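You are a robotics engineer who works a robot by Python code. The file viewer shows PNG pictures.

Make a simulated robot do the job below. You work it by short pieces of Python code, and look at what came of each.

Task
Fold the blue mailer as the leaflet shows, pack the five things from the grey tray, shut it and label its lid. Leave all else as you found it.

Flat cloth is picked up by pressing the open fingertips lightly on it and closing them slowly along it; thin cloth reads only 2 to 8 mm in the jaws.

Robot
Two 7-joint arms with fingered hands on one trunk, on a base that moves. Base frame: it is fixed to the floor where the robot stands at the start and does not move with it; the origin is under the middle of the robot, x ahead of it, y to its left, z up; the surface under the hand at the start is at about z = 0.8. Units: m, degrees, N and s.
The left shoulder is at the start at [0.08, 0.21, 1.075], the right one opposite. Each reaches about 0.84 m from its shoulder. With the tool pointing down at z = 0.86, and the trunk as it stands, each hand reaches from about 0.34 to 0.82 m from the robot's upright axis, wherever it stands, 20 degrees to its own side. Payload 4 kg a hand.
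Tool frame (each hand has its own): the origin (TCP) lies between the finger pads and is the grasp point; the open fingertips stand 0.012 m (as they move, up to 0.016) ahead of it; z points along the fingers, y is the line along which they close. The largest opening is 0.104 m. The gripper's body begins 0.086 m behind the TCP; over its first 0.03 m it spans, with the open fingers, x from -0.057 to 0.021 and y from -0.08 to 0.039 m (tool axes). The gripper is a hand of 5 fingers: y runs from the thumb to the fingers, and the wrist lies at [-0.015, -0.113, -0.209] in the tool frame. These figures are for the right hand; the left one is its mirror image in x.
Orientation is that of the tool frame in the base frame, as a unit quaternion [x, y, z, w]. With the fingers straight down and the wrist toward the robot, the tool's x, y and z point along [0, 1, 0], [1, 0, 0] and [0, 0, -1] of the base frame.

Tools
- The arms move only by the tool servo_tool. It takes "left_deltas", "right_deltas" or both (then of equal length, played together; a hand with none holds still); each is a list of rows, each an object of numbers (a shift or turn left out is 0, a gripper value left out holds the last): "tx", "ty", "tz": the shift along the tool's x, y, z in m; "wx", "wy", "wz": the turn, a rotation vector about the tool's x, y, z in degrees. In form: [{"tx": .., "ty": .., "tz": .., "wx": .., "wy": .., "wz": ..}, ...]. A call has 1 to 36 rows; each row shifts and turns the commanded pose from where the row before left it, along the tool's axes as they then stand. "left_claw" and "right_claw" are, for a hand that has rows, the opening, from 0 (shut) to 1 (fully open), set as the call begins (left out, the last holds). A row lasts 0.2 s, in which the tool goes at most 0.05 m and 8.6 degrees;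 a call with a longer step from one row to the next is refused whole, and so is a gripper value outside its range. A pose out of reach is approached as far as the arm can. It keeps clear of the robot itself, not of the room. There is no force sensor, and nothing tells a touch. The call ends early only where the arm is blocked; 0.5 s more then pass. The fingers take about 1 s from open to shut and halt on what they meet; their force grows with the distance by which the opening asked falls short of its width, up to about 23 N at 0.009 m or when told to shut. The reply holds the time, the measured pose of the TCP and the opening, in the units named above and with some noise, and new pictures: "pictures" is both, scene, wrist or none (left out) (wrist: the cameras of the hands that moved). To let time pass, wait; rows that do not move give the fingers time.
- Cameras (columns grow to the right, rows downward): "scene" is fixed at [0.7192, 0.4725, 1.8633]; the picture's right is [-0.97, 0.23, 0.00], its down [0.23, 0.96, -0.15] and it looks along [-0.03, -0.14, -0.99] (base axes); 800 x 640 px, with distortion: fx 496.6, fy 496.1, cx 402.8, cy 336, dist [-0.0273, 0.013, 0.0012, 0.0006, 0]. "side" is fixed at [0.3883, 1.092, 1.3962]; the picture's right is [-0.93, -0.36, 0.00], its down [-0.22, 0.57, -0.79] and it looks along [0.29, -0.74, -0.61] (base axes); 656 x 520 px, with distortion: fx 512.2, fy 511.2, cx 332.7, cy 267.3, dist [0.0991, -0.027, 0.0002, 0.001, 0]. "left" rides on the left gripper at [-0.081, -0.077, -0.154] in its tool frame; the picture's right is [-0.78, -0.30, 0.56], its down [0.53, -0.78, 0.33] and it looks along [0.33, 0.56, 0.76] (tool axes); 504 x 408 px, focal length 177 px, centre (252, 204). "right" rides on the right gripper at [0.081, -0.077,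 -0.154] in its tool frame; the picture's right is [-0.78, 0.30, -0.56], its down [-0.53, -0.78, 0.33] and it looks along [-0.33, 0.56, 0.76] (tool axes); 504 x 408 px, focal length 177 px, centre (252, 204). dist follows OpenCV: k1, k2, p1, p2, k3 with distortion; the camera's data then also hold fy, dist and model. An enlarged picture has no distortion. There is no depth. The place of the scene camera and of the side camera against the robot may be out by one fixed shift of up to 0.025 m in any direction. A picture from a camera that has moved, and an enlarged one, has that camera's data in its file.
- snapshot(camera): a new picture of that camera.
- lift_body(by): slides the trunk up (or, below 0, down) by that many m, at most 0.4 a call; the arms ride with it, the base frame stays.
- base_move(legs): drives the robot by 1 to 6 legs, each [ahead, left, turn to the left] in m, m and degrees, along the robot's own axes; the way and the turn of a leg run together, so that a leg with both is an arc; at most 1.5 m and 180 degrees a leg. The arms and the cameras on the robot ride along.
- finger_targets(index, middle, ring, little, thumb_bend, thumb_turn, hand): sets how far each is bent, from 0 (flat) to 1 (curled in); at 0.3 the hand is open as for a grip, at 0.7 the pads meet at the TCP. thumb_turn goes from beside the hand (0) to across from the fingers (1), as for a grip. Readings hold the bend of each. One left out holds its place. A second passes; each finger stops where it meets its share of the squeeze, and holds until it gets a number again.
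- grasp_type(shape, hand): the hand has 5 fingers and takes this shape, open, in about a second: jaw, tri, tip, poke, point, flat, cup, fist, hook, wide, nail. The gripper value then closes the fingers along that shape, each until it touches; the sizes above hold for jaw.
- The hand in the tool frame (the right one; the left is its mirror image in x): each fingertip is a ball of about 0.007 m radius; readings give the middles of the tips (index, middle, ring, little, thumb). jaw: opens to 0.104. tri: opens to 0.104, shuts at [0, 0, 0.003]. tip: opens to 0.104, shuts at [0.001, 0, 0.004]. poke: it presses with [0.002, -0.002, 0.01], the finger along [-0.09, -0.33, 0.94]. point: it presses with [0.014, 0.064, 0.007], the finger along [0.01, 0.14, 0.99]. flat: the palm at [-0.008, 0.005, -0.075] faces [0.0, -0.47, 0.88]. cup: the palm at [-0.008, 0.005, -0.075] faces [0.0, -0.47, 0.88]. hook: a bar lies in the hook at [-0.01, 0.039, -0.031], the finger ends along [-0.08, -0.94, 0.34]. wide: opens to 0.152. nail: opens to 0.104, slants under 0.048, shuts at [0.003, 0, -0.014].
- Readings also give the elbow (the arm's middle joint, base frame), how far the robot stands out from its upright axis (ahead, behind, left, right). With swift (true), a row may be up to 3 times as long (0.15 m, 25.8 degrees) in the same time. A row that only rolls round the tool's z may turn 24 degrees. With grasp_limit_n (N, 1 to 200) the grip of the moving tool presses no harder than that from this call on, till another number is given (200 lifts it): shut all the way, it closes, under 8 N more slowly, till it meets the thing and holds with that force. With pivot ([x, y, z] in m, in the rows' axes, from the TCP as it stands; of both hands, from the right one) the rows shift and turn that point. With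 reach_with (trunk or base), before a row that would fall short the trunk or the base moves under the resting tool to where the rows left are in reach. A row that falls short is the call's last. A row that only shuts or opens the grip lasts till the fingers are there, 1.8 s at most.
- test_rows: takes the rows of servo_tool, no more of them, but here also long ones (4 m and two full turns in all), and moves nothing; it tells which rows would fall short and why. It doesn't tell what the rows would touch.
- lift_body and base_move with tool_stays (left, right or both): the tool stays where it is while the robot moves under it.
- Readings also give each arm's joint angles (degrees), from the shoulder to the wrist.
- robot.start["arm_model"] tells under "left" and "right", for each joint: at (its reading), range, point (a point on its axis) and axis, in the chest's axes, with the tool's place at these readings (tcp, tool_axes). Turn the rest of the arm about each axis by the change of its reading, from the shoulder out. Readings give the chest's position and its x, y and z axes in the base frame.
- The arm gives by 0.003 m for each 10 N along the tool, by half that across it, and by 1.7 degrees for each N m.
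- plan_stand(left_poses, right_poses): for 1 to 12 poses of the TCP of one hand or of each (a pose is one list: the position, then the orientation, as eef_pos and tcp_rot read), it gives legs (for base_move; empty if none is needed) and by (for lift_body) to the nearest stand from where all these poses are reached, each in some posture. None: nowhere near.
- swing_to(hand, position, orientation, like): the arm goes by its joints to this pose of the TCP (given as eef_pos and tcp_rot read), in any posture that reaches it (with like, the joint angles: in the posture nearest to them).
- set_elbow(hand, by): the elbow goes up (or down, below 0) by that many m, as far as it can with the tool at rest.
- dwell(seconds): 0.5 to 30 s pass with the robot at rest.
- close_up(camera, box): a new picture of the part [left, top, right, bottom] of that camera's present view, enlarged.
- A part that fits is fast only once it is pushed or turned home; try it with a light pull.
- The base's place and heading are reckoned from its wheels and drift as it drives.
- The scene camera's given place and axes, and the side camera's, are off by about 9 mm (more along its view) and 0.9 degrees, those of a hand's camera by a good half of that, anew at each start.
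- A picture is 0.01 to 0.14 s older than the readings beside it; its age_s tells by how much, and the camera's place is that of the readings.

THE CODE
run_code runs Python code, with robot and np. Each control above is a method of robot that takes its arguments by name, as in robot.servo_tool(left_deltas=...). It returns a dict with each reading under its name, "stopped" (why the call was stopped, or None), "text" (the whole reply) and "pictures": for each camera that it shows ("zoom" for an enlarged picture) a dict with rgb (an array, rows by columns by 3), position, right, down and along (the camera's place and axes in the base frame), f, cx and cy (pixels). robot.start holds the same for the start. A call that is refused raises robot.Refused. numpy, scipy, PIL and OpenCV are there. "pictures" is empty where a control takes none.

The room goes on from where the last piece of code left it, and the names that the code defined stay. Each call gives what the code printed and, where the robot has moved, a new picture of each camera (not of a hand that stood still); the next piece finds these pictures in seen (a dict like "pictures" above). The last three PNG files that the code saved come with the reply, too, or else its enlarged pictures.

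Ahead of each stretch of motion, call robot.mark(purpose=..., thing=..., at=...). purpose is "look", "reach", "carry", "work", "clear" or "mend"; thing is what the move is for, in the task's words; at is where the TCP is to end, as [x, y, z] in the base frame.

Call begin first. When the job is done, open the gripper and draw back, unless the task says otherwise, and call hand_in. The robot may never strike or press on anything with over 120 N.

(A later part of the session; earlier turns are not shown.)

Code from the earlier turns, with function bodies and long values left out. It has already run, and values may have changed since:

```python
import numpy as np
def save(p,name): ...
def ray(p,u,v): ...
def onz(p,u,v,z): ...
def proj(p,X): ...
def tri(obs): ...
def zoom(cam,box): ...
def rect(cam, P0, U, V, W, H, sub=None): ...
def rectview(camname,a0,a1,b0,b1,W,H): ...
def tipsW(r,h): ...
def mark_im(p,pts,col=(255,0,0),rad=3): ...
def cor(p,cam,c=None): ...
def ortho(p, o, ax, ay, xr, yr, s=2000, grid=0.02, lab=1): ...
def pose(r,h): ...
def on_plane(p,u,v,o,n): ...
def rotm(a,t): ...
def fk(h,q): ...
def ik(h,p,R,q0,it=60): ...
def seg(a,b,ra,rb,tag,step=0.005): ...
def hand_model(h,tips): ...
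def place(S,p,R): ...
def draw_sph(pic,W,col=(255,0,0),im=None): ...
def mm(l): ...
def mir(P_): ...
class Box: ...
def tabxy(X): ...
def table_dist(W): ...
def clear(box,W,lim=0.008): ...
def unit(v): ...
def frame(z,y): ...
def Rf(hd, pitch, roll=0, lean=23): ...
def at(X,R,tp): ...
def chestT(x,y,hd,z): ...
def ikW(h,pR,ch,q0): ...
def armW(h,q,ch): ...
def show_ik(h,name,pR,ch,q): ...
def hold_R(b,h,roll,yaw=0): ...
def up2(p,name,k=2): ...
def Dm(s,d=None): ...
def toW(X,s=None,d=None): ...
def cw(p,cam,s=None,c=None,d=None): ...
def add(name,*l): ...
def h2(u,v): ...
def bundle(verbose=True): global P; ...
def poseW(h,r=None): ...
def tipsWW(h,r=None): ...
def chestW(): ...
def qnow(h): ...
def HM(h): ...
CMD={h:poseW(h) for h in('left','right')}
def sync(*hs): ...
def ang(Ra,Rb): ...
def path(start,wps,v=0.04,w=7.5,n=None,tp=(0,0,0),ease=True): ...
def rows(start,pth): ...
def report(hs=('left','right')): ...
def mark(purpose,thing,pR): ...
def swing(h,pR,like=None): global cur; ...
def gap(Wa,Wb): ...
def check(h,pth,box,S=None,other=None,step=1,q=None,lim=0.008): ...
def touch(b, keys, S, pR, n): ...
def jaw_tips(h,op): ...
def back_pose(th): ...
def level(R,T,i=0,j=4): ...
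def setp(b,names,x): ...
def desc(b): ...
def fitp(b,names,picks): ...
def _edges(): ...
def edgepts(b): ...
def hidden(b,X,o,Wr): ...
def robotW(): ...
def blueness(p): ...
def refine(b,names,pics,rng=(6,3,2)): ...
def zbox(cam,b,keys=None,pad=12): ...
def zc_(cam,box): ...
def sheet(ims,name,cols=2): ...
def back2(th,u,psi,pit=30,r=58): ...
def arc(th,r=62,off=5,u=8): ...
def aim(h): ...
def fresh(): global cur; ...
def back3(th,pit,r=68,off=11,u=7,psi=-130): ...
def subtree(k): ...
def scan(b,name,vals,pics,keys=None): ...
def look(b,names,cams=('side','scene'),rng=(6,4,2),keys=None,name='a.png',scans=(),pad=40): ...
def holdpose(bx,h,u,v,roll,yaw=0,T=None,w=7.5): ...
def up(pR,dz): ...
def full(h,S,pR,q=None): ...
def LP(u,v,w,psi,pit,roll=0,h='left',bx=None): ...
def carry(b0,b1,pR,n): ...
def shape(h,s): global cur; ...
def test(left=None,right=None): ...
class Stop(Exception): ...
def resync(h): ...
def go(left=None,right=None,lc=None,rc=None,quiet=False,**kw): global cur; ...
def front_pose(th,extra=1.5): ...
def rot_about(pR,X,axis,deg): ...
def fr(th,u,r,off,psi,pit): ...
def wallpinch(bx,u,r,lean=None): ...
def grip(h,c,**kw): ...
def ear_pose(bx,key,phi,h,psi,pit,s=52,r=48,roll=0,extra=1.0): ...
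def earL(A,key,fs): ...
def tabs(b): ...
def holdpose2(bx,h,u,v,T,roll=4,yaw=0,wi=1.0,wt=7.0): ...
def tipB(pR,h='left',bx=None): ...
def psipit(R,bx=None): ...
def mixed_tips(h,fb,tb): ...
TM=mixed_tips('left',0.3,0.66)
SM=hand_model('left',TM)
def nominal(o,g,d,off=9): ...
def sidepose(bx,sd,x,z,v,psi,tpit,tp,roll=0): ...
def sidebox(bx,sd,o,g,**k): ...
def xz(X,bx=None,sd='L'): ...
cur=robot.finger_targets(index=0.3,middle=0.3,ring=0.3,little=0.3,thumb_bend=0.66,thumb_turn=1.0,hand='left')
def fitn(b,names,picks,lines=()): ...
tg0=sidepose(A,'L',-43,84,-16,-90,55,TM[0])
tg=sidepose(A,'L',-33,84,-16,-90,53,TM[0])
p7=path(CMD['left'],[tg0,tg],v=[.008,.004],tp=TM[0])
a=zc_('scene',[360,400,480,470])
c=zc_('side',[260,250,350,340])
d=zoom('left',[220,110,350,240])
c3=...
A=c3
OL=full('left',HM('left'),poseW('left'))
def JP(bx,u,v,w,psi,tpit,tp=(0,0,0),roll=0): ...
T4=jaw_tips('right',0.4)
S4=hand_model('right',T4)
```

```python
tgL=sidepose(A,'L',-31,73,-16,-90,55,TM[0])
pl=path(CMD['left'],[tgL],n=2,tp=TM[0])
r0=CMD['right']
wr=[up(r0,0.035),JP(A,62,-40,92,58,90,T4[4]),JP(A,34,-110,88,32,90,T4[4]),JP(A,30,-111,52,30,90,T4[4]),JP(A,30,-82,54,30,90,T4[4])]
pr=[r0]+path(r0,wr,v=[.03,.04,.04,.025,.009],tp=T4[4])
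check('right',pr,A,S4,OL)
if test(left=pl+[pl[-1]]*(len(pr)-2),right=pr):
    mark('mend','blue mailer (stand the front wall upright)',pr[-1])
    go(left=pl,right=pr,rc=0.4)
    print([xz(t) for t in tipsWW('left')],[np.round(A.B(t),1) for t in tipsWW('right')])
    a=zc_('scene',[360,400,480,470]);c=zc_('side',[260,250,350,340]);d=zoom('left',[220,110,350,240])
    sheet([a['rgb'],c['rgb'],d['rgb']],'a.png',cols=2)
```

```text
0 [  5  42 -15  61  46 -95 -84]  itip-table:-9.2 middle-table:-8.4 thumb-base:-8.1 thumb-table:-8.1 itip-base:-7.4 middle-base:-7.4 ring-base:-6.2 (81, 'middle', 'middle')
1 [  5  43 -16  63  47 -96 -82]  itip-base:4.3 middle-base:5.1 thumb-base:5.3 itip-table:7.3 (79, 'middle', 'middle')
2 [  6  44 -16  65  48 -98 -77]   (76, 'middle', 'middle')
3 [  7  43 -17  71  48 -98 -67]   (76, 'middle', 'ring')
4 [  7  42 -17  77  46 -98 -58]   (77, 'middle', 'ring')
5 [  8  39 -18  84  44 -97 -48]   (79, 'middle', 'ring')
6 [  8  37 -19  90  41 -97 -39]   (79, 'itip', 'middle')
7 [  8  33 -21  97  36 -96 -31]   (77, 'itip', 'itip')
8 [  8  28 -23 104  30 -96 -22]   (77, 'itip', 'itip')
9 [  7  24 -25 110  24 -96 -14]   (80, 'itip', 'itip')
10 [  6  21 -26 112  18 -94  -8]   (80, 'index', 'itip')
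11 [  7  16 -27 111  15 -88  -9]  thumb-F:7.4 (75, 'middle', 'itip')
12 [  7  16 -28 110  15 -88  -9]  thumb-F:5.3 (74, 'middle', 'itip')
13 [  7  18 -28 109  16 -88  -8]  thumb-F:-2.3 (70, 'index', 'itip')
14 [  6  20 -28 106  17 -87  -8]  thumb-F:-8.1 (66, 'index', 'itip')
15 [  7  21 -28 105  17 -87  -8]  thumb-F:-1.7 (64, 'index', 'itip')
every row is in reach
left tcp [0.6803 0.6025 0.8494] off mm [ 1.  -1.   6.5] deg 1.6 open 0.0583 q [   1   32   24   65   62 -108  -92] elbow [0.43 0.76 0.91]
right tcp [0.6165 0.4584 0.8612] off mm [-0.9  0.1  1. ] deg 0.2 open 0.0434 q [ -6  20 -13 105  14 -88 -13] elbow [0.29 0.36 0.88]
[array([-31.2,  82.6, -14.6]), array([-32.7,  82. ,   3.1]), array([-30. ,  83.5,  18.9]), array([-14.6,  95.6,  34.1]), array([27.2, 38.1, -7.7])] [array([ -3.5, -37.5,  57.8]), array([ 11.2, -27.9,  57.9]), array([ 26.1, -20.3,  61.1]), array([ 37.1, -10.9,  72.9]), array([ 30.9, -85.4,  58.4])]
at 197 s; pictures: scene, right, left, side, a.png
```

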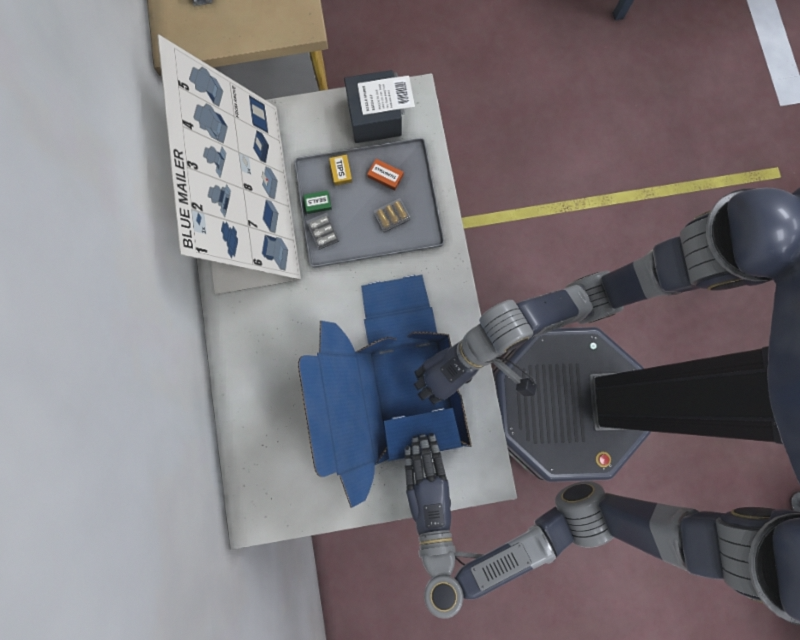

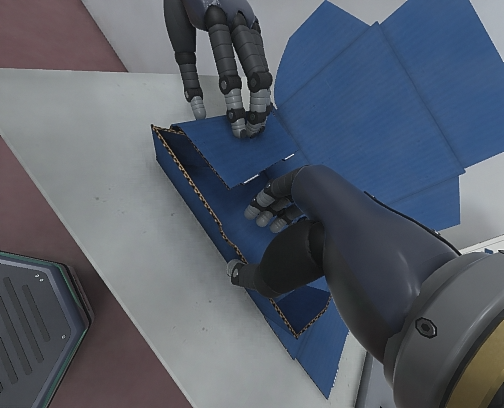

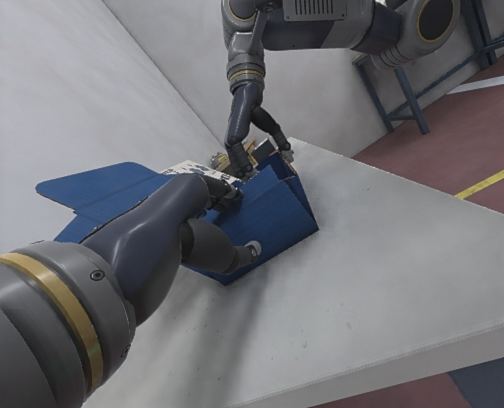

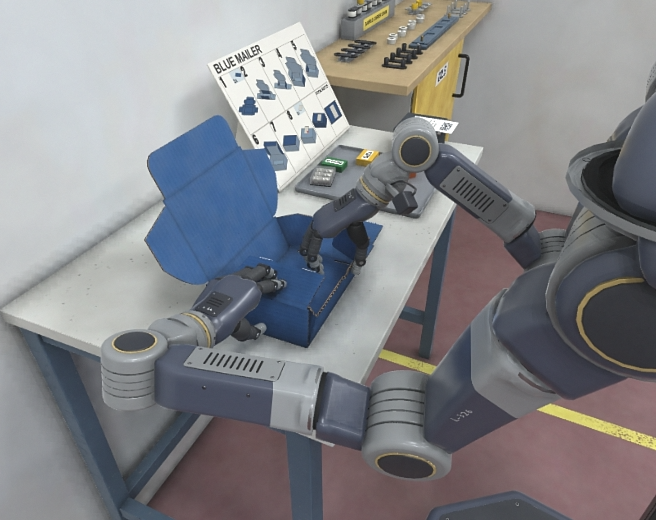

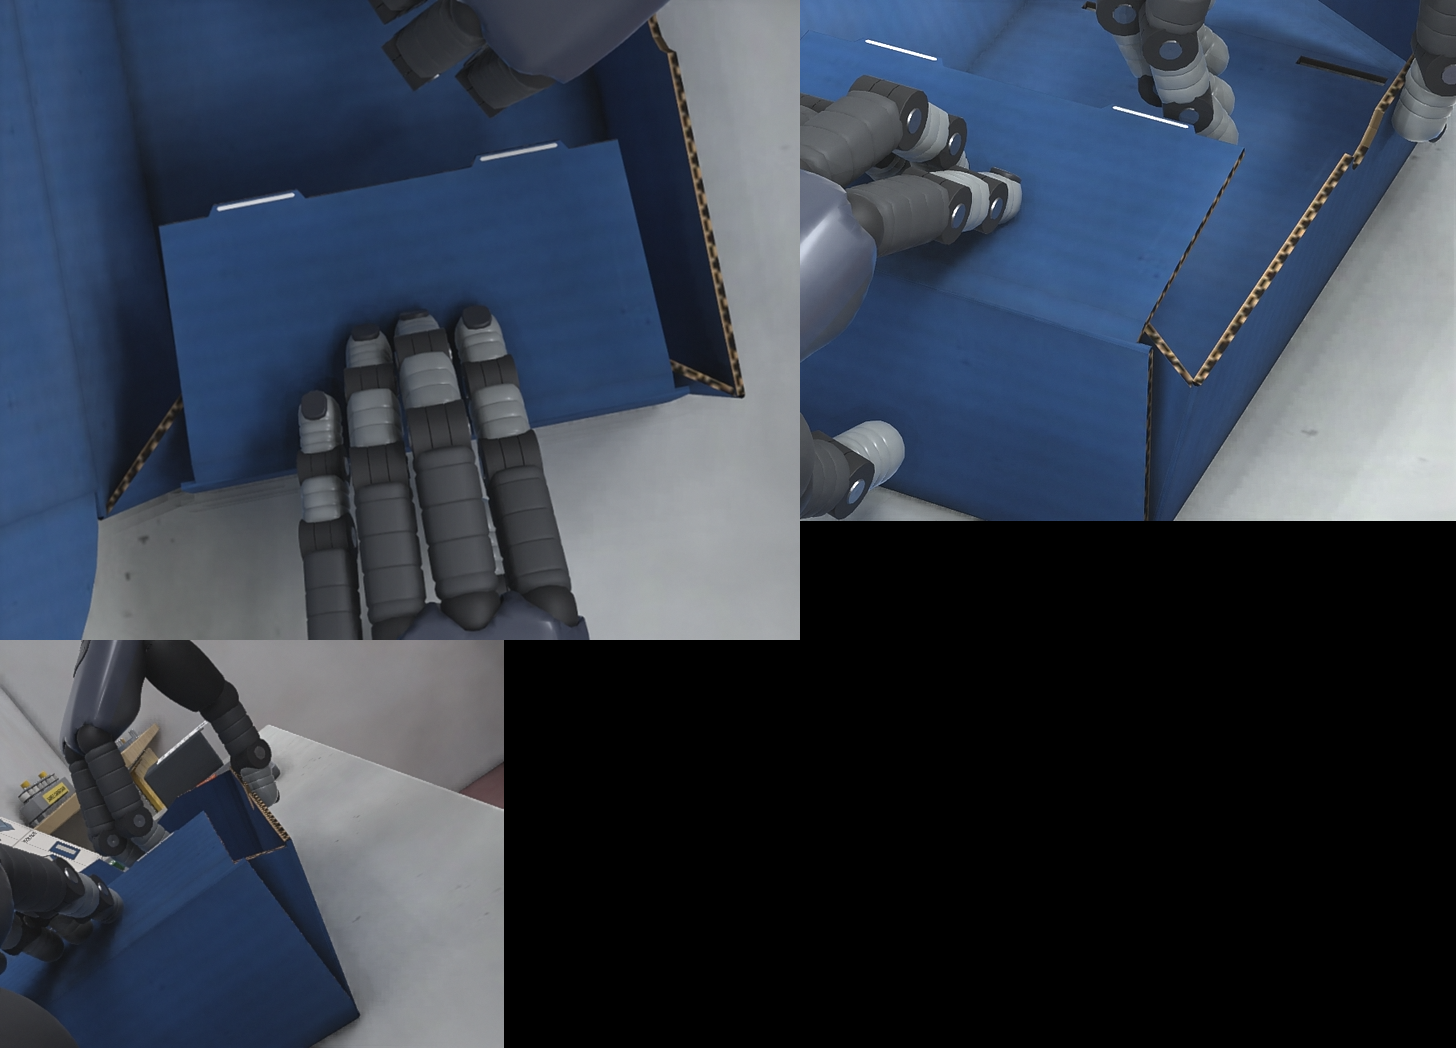

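```python
tg0=sidepose(A,'L',-27,78,-16,-90,54,TM[0]);tg=sidepose(A,'L',-13,79,-16,-90,53,TM[0])
p7=path(CMD['left'],[tg0,tg],v=[.006,.005],tp=TM[0])
mark('mend','blue mailer (ease the left wall back from the ears)',tg)
go(left=p7)
b=look(A.w(hd=A.hd) if False else setp(A,['x','y','hd'],[6,0,3.0]),['x','y','hd'],rng=(8,5,3,2),scans=[('B',56,80,2,['lid','tuck','flL']),('F',66,92,2,['F'])])
print([xz(t,b) for t in tipsWW('left')])
a=zc_('scene',[360,400,480,470]);c=zc_('side',[260,250,350,340]);d=zoom('right',[130,80,250,200])
sheet([a['rgb'],c['rgb'],d['rgb']],'b.png',cols=2)
```

```text
left tcp [0.6834 0.6192 0.8506] off mm [ 2.4 -1.   3.4] deg 1.4 open 0.0581 q [   4   32   24   63   62 -110  -93] elbow [0.44 0.76 0.91]
x 0.6859 y 0.4770 hd -0.33 F=82.0 B=66.0 lid=0.1 eFR=76.9 eBR=81.2 eFL=113.5 eBL=119.3 oL=92.9 sL=39.9 iL=36.8 | n [344, 442] unsure: []
[array([-20.7,  83.5, -18.6]), array([-23.2,  84.5,  -1. ]), array([-23.2,  86.1,  20.1]), array([-8.9, 97.6, 36.8]), array([34.8, 39. , -1.4])]
at 199 s; pictures: scene, left, side, a.png, b.png
```

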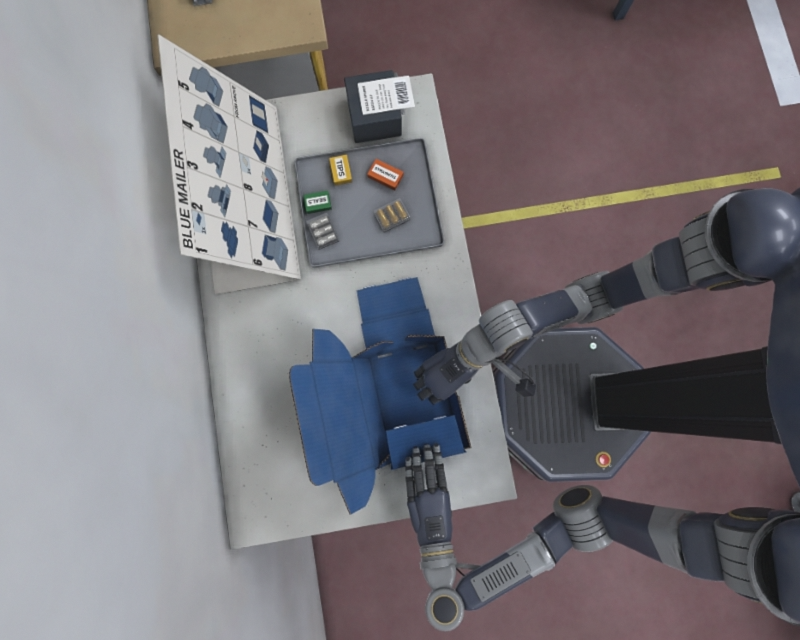

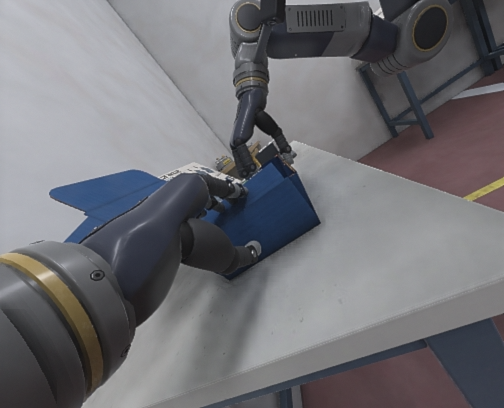

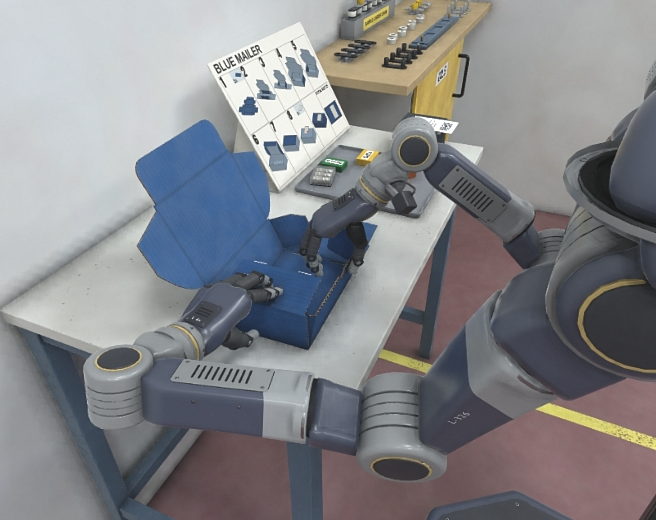

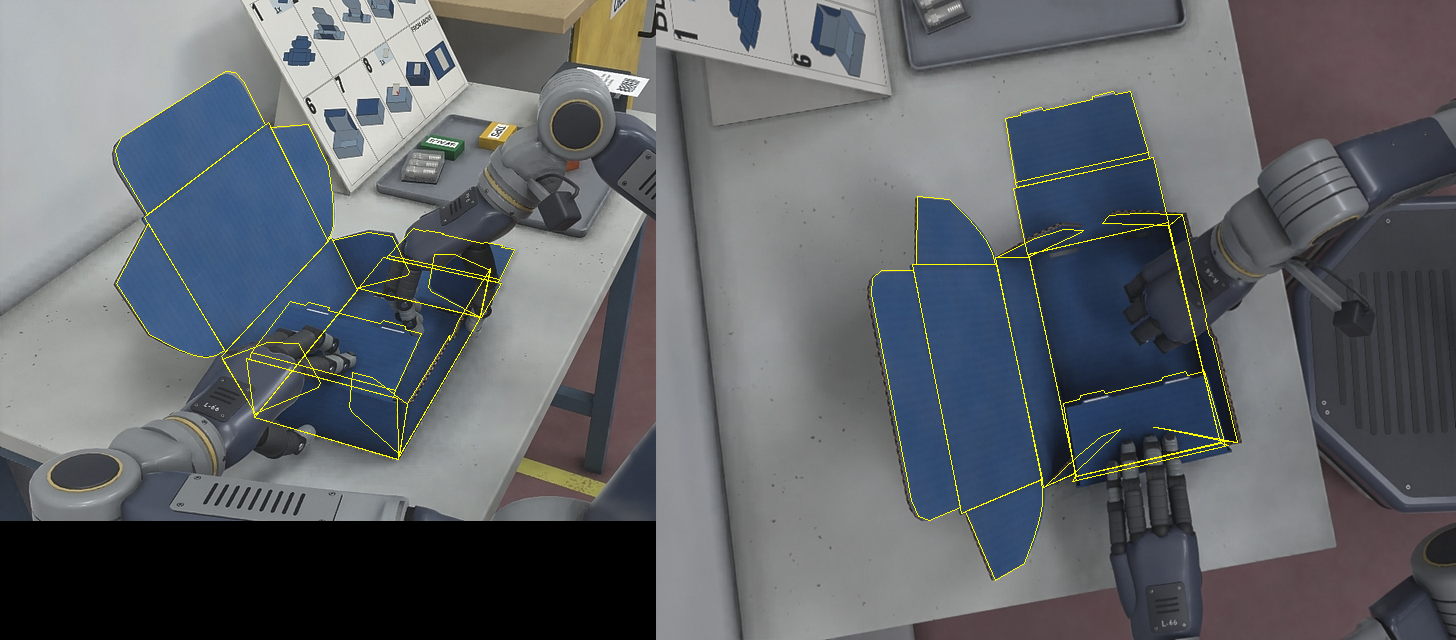

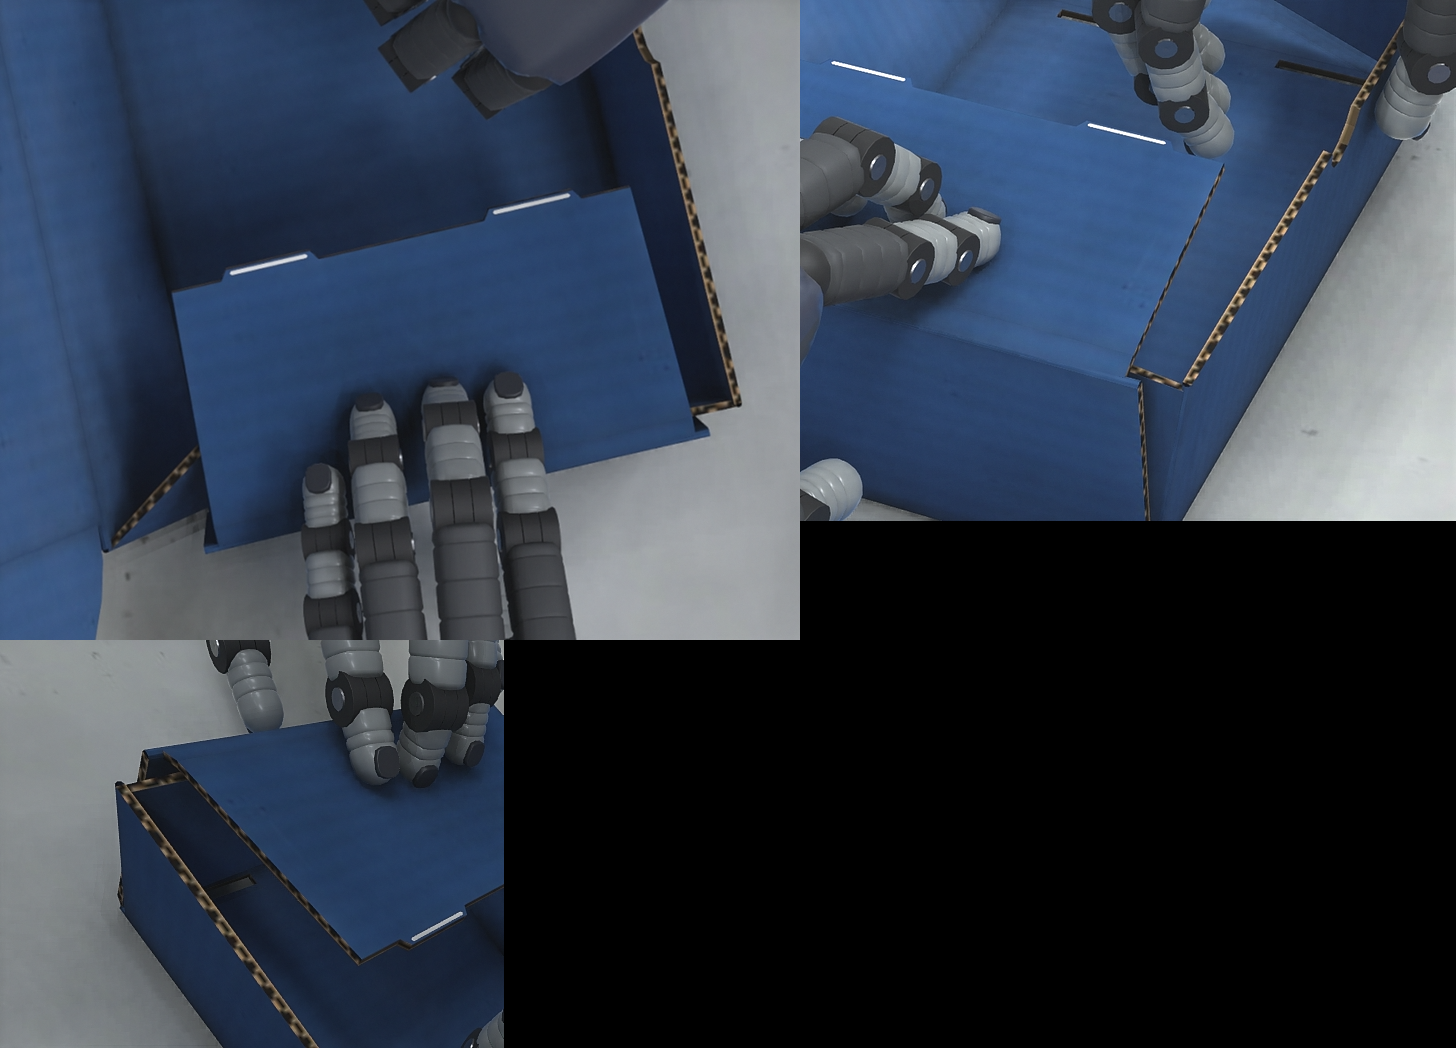

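```python
c3=fitn(b.w(eFL=90),['oL','sL','iL','F','B','eFL','eBL'],
 [(a,'iL',-263.5,68,-1.5,173,292),(a,'iL',-263.5,-68,-1.5,630,187),(a,'oL',-187.5,75.5,0,206,549),(a,'oL',-187.5,-75.5,0,708,431),
  (c,'iL',-263.5,-68,0,424,168),(c,'oL',-187.5,-75.5,0,340,385),(c,'F',-112.5,-145,0,384,383),(a,'F',-112.5,-145,0,736,402),(a,'B',-112.5,143,0,108,547)],
 [(c,'eFL',(-112.5,-143),(-158,-140.5),332,372),(a,'eFL',(-112.5,-143),(-158,-140.5),693,410),(a,'eBL',(-112.5,143),(-158,140.5),198,452)])
A=c3
for k,sv in(('eFL',-1),('eBL',1)): print(k,xz(c3.pt(k,-158,sv*140.5)),xz(c3.pt(k,-183,sv*127.5)))
print([xz(c3.pt('iL',u_,0,1.5)) for u_ in(-194,-204,-214,-224,-263.5)],xz(c3.pt('oL',-187.5,0)))
print(clear(c3,robotW(),.01))
print([np.round(A.B(t),1) for t in tipsWW('right')],psipit(CMD['right'][1]))
OL=full('left',HM('left'),poseW('left'))
for B_,l_ in[(66,0),(78,2),(90,5)]:
    bb=A.w(B=B_,lid=l_);print(B_,np.round(A.B(bb.pt('tuck',0,335,-9))),np.round(A.B(bb.pt('tuck',0,356,0))))
def tuckpose(bx,B_,l_,u,psi,tp_,extra=0,T=T4,S=S4,r=333):
    bb=bx.w(B=B_,lid=l_);n=bb.frames()['tuck'][0][:,2]
    p,R=at(bb.pt('tuck',u,r,-9),Rf(bx.hd+psi,tp_-23),T[1]);Sf=S[np.isin(S[:,4],[0,1,2,3,8])]
    for _ in range(6):
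        d=bb.dist(place(Sf,p,R))['tuck'].min()
        if d<0:p=p+n*d
    return (p-n*extra/1000,R),bb
for ps,t0,t1 in[(10,80,80),(10,70,70),(20,75,70)]:
    print(ps,t0,t1)
    L_=[tuckpose(A,66,0,0,ps,t0,3),tuckpose(A,78,2,0,ps,(t0+t1)/2),tuckpose(A,90,5,0,ps,t1)]
    check('right',[p for p,_ in L_],[b_ for _,b_ in L_],S4,OL,lim=.015);print([np.round(A.B(p[0]+p[1]@T4[1])) for p,_ in L_])
```

```text
x 0.6859 y 0.4770 hd -0.33 F=80.2 B=67.2 lid=0.1 eFR=76.9 eBR=81.2 eFL=96.0 eBL=122.8 oL=88.7 sL=56.8 iL=27.4 res mm [-2.2 -0.  -2.5  0.2 -2.7 -0.  -1.9  0.4 -1.3 -0.1 -1.3 -0.3  0.3  1.7 -0.4  1.   0.   0.3 -0.1  0.1 -0. ]
eFL [ -8.2  72.3 -41.6] [-10.8  63.7 -14.9]
eBL [-28.1  75.2  65.1] [-41.7  71.4  40.7]
[array([-4. , 73.7, -0. ]), array([-13.9,  74.9,  -0. ]), array([-23.8,  76.1,  -0. ]), array([-33.8,  77.3,  -0. ]), array([-73. ,  82.2,  -0. ])] [ 1.6 71.5 -0. ]
itip-iL:-2.5 middle-iL:-1.8 thumb-F:-1.5 ring-iL:-0.2 index-iL:7.4 itip-sL:7.8 index-sL:8.5
[array([  1.7, -44.8,  56.9]), array([ 17.3, -36.6,  57. ]), array([ 32.8, -30.5,  60.2]), array([ 44.6, -22.2,  72. ]), array([ 30.9, -92.7,  56.9])] (np.float64(24.6), np.float64(67.0))
66 [  0. 189. 235.] [  0. 189. 258.]
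78 [ -0. 131. 256.] [ -0. 126. 278.]
90 [  0.  67. 262.] [ -0.  57. 282.]
10 80 80
0 [-15  69 -11  51   9 -72   3]  index-tuck:2.2 thumb-tuck:6.2 thumb-lid:10.0 itip-tuck:11.6 little-tuck:12.8 (180, 'thumb', 'little')
1 [-14  63 -11  72   8 -87   6]  index-tuck:-0.0 itip-tuck:3.5 little-tuck:10.6 middle-tuck:12.7 (170, 'thumb', 'little')
2 [-13  56 -12  91   8 -99   8]  index-tuck:-0.0 itip-tuck:0.6 middle-tuck:5.5 ring-tuck:9.0 little-tuck:10.2 (158, 'thumb', 'middle')
[array([  0., 210., 224.]), array([  0., 143., 251.]), array([ -0.,  73., 260.])]
10 70 70
0 [-14  61 -10  60   7 -63   3]  thumb-tuck:-8.0 thumb-lid:-4.8 index-tuck:1.8 little-tuck:11.6 (179, 'thumb', 'little')
1 [-13  55 -11  80   6 -77   5]  index-tuck:-0.0 itip-tuck:6.6 little-tuck:10.4 thumb-tuck:14.1 (164, 'thumb', 'little')
2 [-13  48 -12  98   5 -88   7]  index-tuck:-0.0 itip-tuck:2.0 middle-tuck:9.8 little-tuck:10.1 ring-tuck:12.6 (151, 'thumb', 'middle')
[array([ -0., 218., 220.]), array([  0., 149., 250.]), array([ -0.,  77., 260.])]
20 75 70
0 [-11  66  -9  53  19 -67 -11]  thumb-tuck:-5.0 thumb-lid:-0.1 index-tuck:2.2 (186, 'thumb', 'little')
1 [-10  57 -10  76  18 -79  -6]  index-tuck:-0.0 itip-tuck:5.9 thumb-tuck:13.2 (172, 'thumb', 'little')
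2 [ -9  49 -10  96  17 -87  -3]  index-tuck:-0.0 itip-tuck:1.9 middle-tuck:12.5 (159, 'thumb', 'middle')
[array([ -0., 217., 221.]), array([  0., 150., 250.]), array([ -0.,  80., 261.])]
at 199 s; pictures: none, as the robot has not moved
```

```python
A.x-=0.002;A=A.w(F=82,B=66)
L_=[tuckpose(A,66,0,-10,3,88,2,r=338),tuckpose(A,78,2,-10,3,86,r=336),tuckpose(A,90,6,-10,3,82,r=335)]
f0=A.B(L_[0][0][0]+L_[0][0][1]@T4[1]);print(f0)
wr=[JP(A,31,-84,63,24.6,90,T4[4]),JP(A,28,-88,98,22,90,T4[4]),JP(A,10,-10,210,12,89,T4[4]),JP(A,-8,150,280,4,88,T4[1]),JP(A,-10,f0[1]+3,270,3,88,T4[1]),L_[0][0]]
pr=path(CMD['right'],wr,v=[.007,.025,.045,.045,.035,.025],tp=T4[1])
q=check('right',pr,A,S4,OL,lim=.015)
pr2=path(pr[-1],[L_[1][0],L_[2][0]],v=[.025,.018],tp=T4[1])
print(len(pr2),test(right=pr+pr2))
print('L vs lid',clear(A.w(B=90,lid=8,eBL=90),OL[OL[:,4]!=8],.03))
for p in [sidepose(A,'L',10.5,32,-10,-93,61,TM[4]),sidepose(A,'L',9.5,25,-10,-92,67,TM[4])]:
    D=A.w(B=90,lid=8).dist(place(SM,*p));print({k:round(D[k].min()*1000) for k in('flL','lid','B')})
```

```text
[-10.     201.7005 232.9787]
0 [ -6  20 -13 104  14 -88 -12]  thumb-F:-5.4 (82, 'index', 'itip')
1 [ -6  22 -13 104  14 -89 -12]  thumb-F:-8.4 (81, 'index', 'itip')
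2 [ -6  23 -13 105  14 -91 -10]  thumb-F:-3.4 (83, 'index', 'itip')
3 [ -7  27 -14 107  13 -97  -6]   (86, 'itip', 'itip')
4 [  -8   34  -14  105   12 -101   -1]   (92, 'itip', 'middle')
5 [  -9   43  -14  100   12 -103    3]   (103, 'itip', 'middle')
6 [ -11   51  -14   92   11 -104    6]   (126, 'itip', 'middle')
7 [ -12   59  -14   84   10 -103    9]   (148, 'thumb', 'middle')
8 [ -14   67  -14   73    9 -100   11]   (167, 'thumb', 'middle')
9 [-16  74 -14  62   8 -96  12]   (186, 'thumb', 'middle')
10 [-17  79 -14  48   8 -88  12]  middle-tuck:13.9 itip-tuck:14.8 (198, 'thumb', 'little')
11 [-18  83 -14  37   8 -81  12]  itip-tuck:11.0 middle-tuck:11.4 (202, 'thumb', 'little')
12 [-17  80 -15  40   7 -80  13]  itip-tuck:4.8 index-tuck:6.5 middle-tuck:8.8 ring-tuck:8.8 little-tuck:11.0 (187, 'thumb', 'little')
13 [-17  77 -15  42   7 -79  13]  index-tuck:2.0 itip-tuck:4.5 little-tuck:6.2 ring-tuck:12.2 middle-tuck:13.1 (175, 'thumb', 'little')
every row is in reach
8 True
L vs lid middle-iL:-1.8 ring-iL:-0.2 little-flL:6.6 index-iL:7.4 index-sL:8.5 palm-flL:9.2 little-iL:13.0
{'flL': 14, 'lid': 23, 'B': 39}
{'flL': 15, 'lid': 22, 'B': 35}
at 199 s; pictures: scene, side
```

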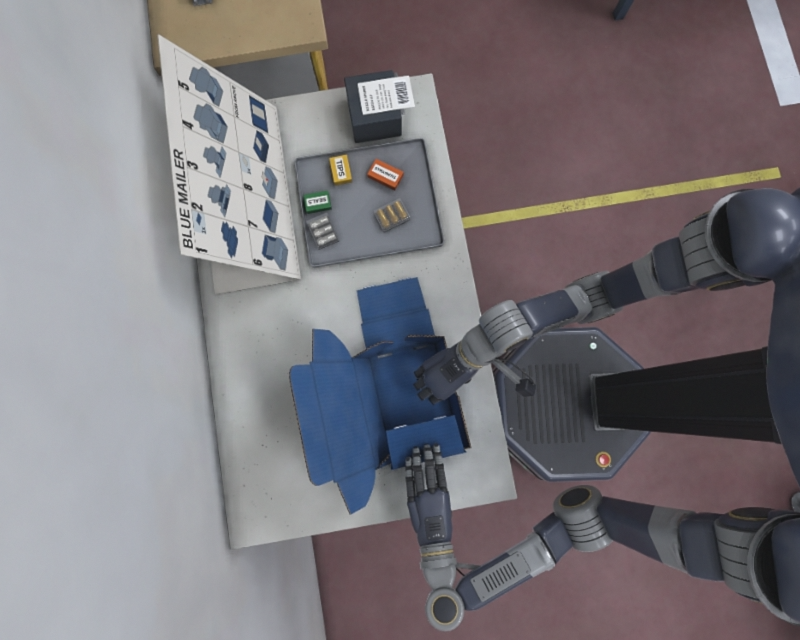

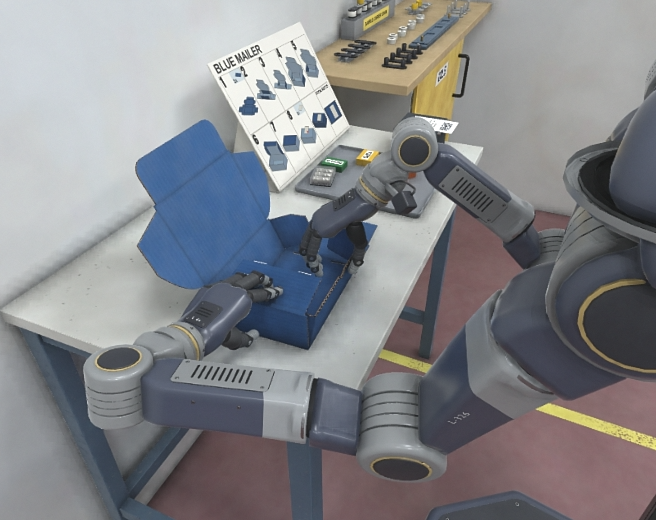

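```python
L_=[tuckpose(A,66,0,-10,2,88,4,r=338),tuckpose(A,78,2,-10,2,86,r=336),tuckpose(A,90,5,-10,2,82,r=335)]
f0=A.B(L_[0][0][0]+L_[0][0][1]@T4[1])
wr=[JP(A,31,-86,63,24.6,90,T4[4]),JP(A,28,-91,98,22,90,T4[4]),JP(A,10,-10,212,12,89,T4[4]),JP(A,-8,150,284,4,88,T4[1]),JP(A,-10,f0[1]+3,274,2,88,T4[1]),L_[0][0]]
pr=path(CMD['right'],wr,v=[.007,.02,.045,.045,.035,.025],tp=T4[1])
pr2=path(pr[-1],[L_[1][0],L_[2][0]],v=[.022,.016],tp=T4[1])
mark('mend','blue mailer (draw the back wall upright by the lid)',pr2[-1])
go(right=pr+pr2)
b=look(A.w(B=90,lid=3,eBL=90),['x','y','hd','B','lid','oL'],rng=(6,4,2),scans=[('B',74,96,2,['B','eBR','lid']),('lid',-4,16,2),('F',70,92,2,['F'])])
print([xz(t,b) for t in tipsWW('left')])
a=zc_('scene',[360,400,480,480]);c=zc_('side',[210,240,350,350]);d=zoom('left',[170,110,350,290])
sheet([a['rgb'],c['rgb'],d['rgb']],'b.png',cols=2)
```

```text
right tcp [0.7253 0.4972 1.0662] off mm [0.9 0.4 0.8] deg 0.2 open 0.0408 q [ -17   59  -14   89    1 -103   17] elbow [0.46 0.39 1.  ]
x 0.6865 y 0.4752 hd -0.49 F=88.0 B=91.4 lid=3.7 eFR=76.9 eBR=81.2 eFL=96.0 eBL=90.0 oL=89.6 sL=56.8 iL=27.4 | n [457, 476] unsure: []
[array([-20.7,  81.1, -15.8]), array([-23.6,  80.8,  -2.7]), array([-21.8,  84.3,  17.3]), array([-7.6, 96. , 34. ]), array([36.4, 37.7, -6.8])]
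at 204 s; pictures: scene, right, left, side, a.png, b.png
```

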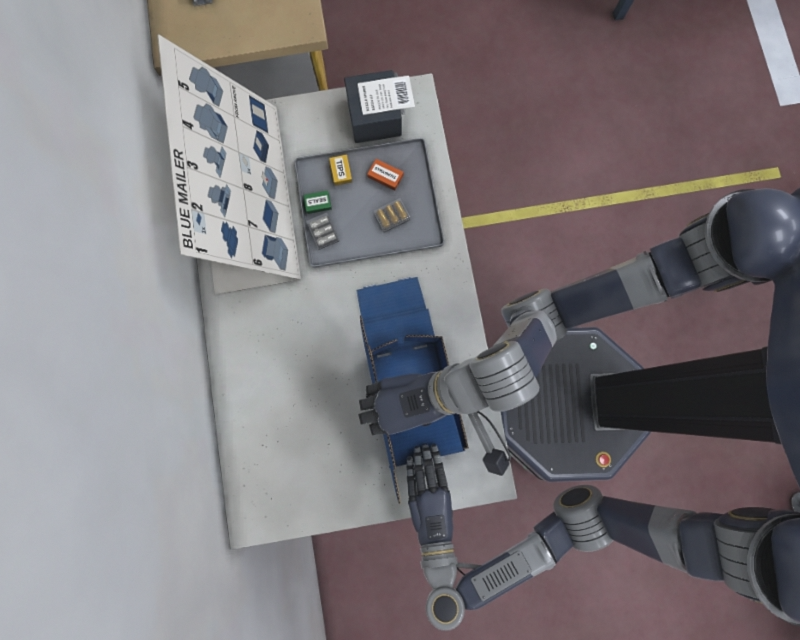

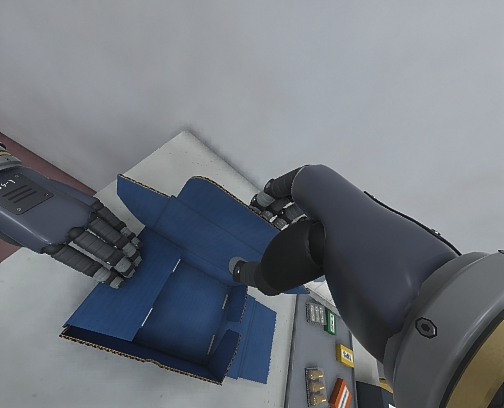

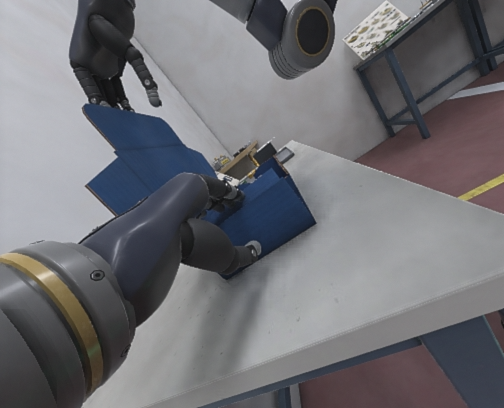

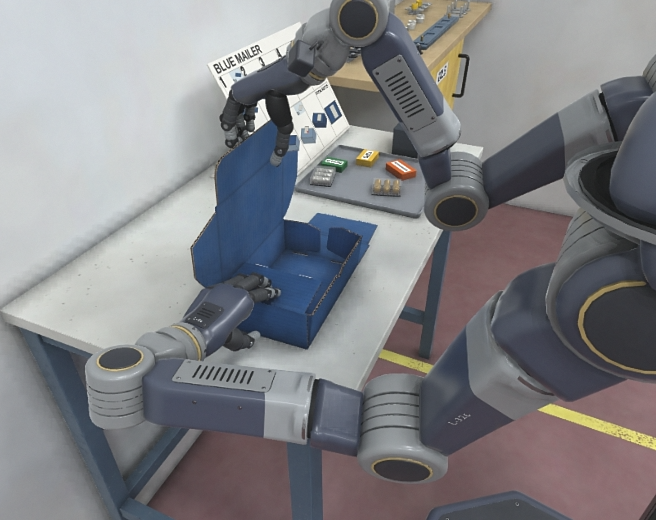

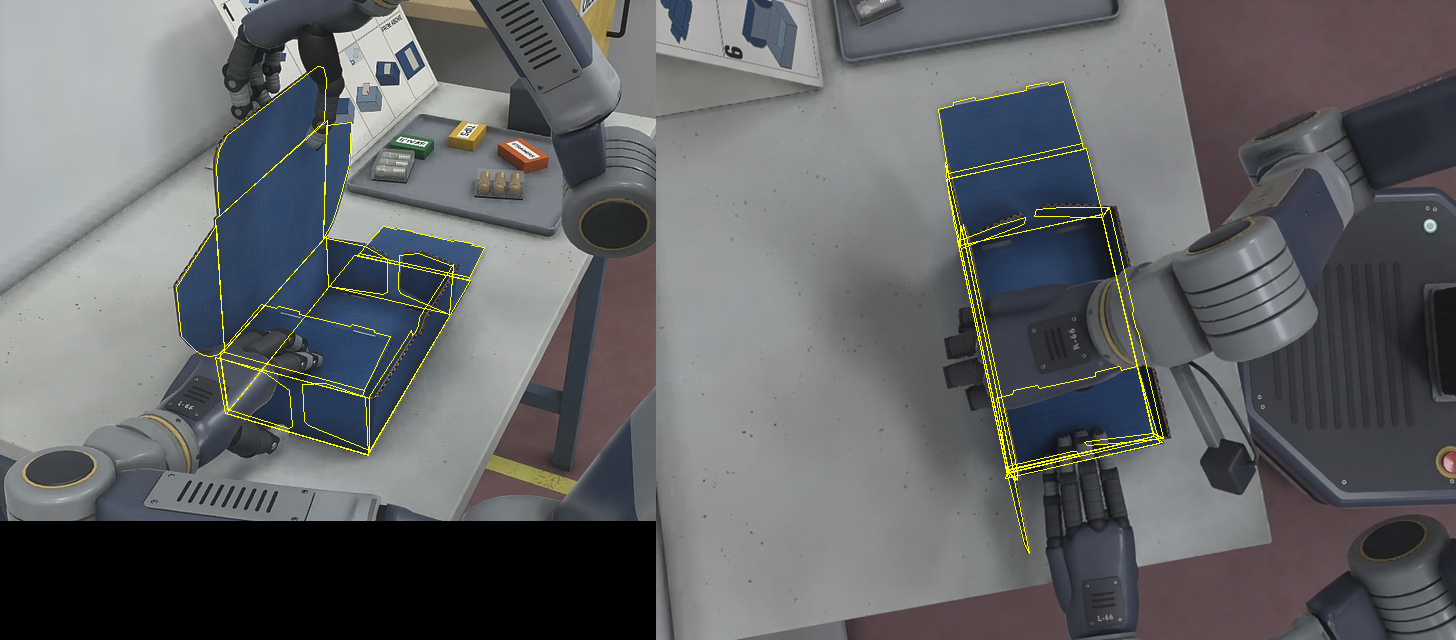

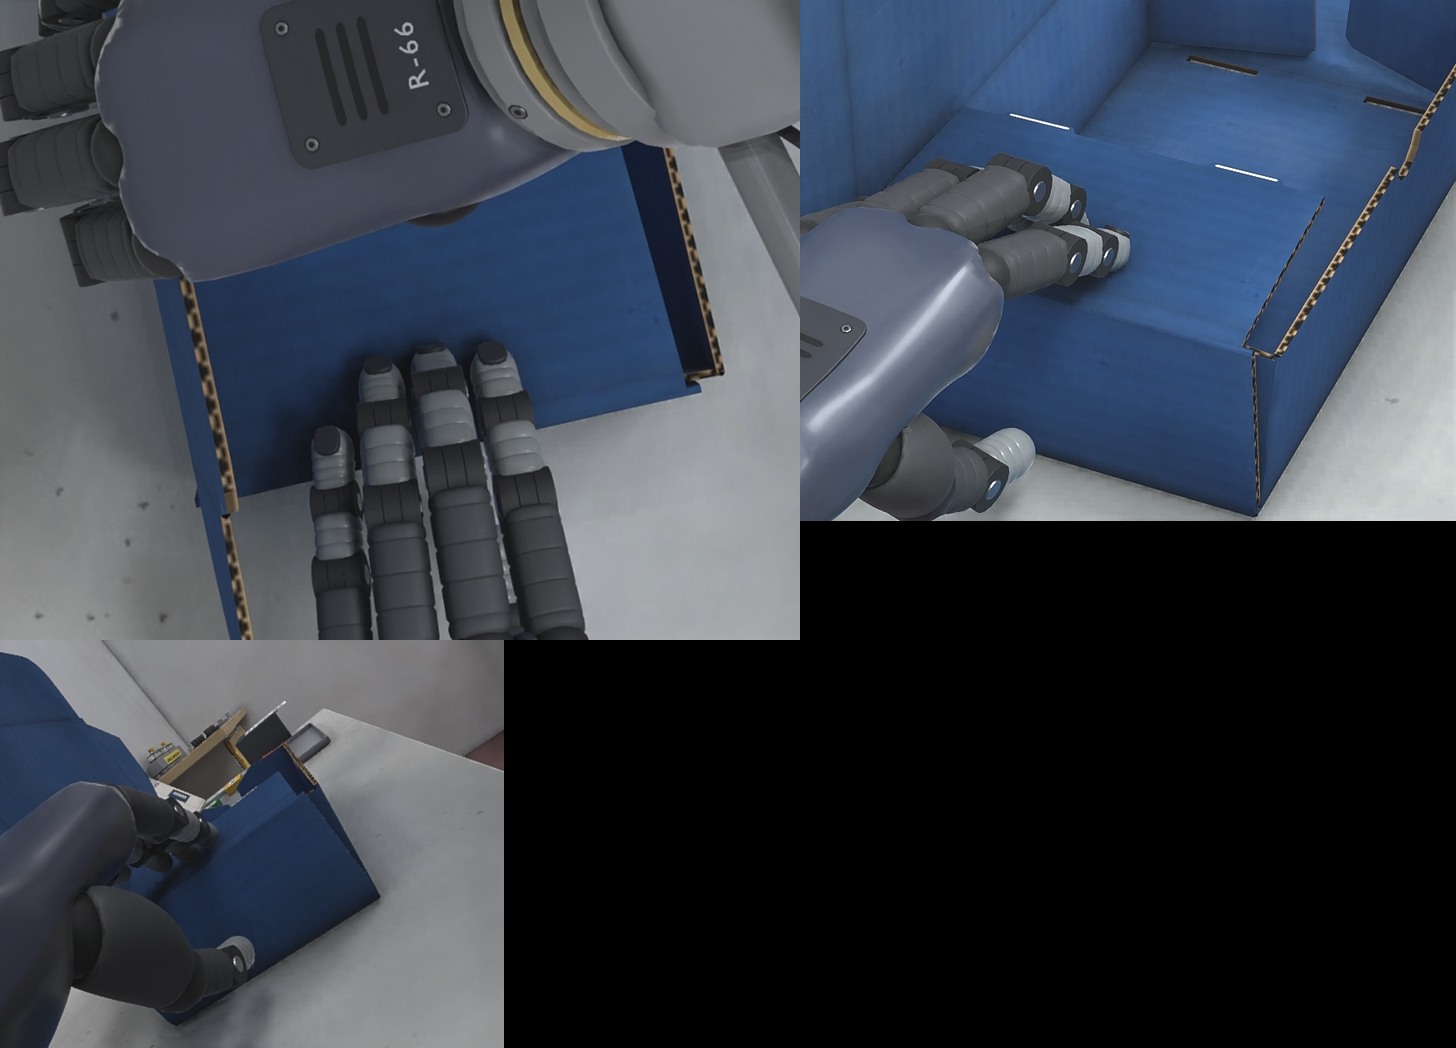

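```python
A=b.w(F=83,eFL=91);A.x-=0.001
print(xz(CMD['left'][0]+CMD['left'][1]@TM[0]))
PS=[sidepose(A,'L',-34,72,-16,-93,56,TM[0]),sidepose(A,'L',10,30,-11,-91,61,TM[4]),sidepose(A,'L',9,24,-11,-90,66,TM[4])]
p8=path(CMD['left'],PS,v=.008,tp=TM[0]);print([xz(p[0]+p[1]@TM[0]) for p in PS])
mark('work','blue mailer (roll the left inner wall in)',p8[-1])
go(left=p8)
b=look(A.w(sL=70,iL=45),['x','y','hd','B','lid','oL','iL'],rng=(6,4,2),scans=[('iL',10,80,2,['iL'])])
print([xz(t,b) for t in tipsWW('left')])
d=zoom('right',[40,160,280,400]);c=zc_('side',[210,240,350,350])
sheet([d['rgb'],c['rgb']],'b.png',cols=2)
```

```text
[-19.2  79.  -16.2]
[array([-34.,  72., -16.]), array([-52.4,  66.2, -18.1]), array([-56.4,  54.6, -17. ])]
left tcp [0.6753 0.589  0.8338] off mm [-0.2 -1.  -0.8] deg 0.6 open 0.054 q [  -3   28   20   76   54 -101  -83] elbow [0.41 0.75 0.9 ]
x 0.6869 y 0.4737 hd -0.61 F=83.0 B=92.5 lid=0.6 eFR=76.9 eBR=81.2 eFL=91.0 eBL=90.0 oL=89.4 sL=70.0 iL=51.2 | n [409, 527] unsure: []
[array([-54. ,  51.7, -18.4]), array([-55.3,  51. ,  -2.5]), array([-55.1,  56.9,  15.6]), array([-42.4,  71.7,  30.9]), array([  9.8,  24.4, -14.1])]
at 206 s; pictures: scene, left, side, a.png, b.png
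```

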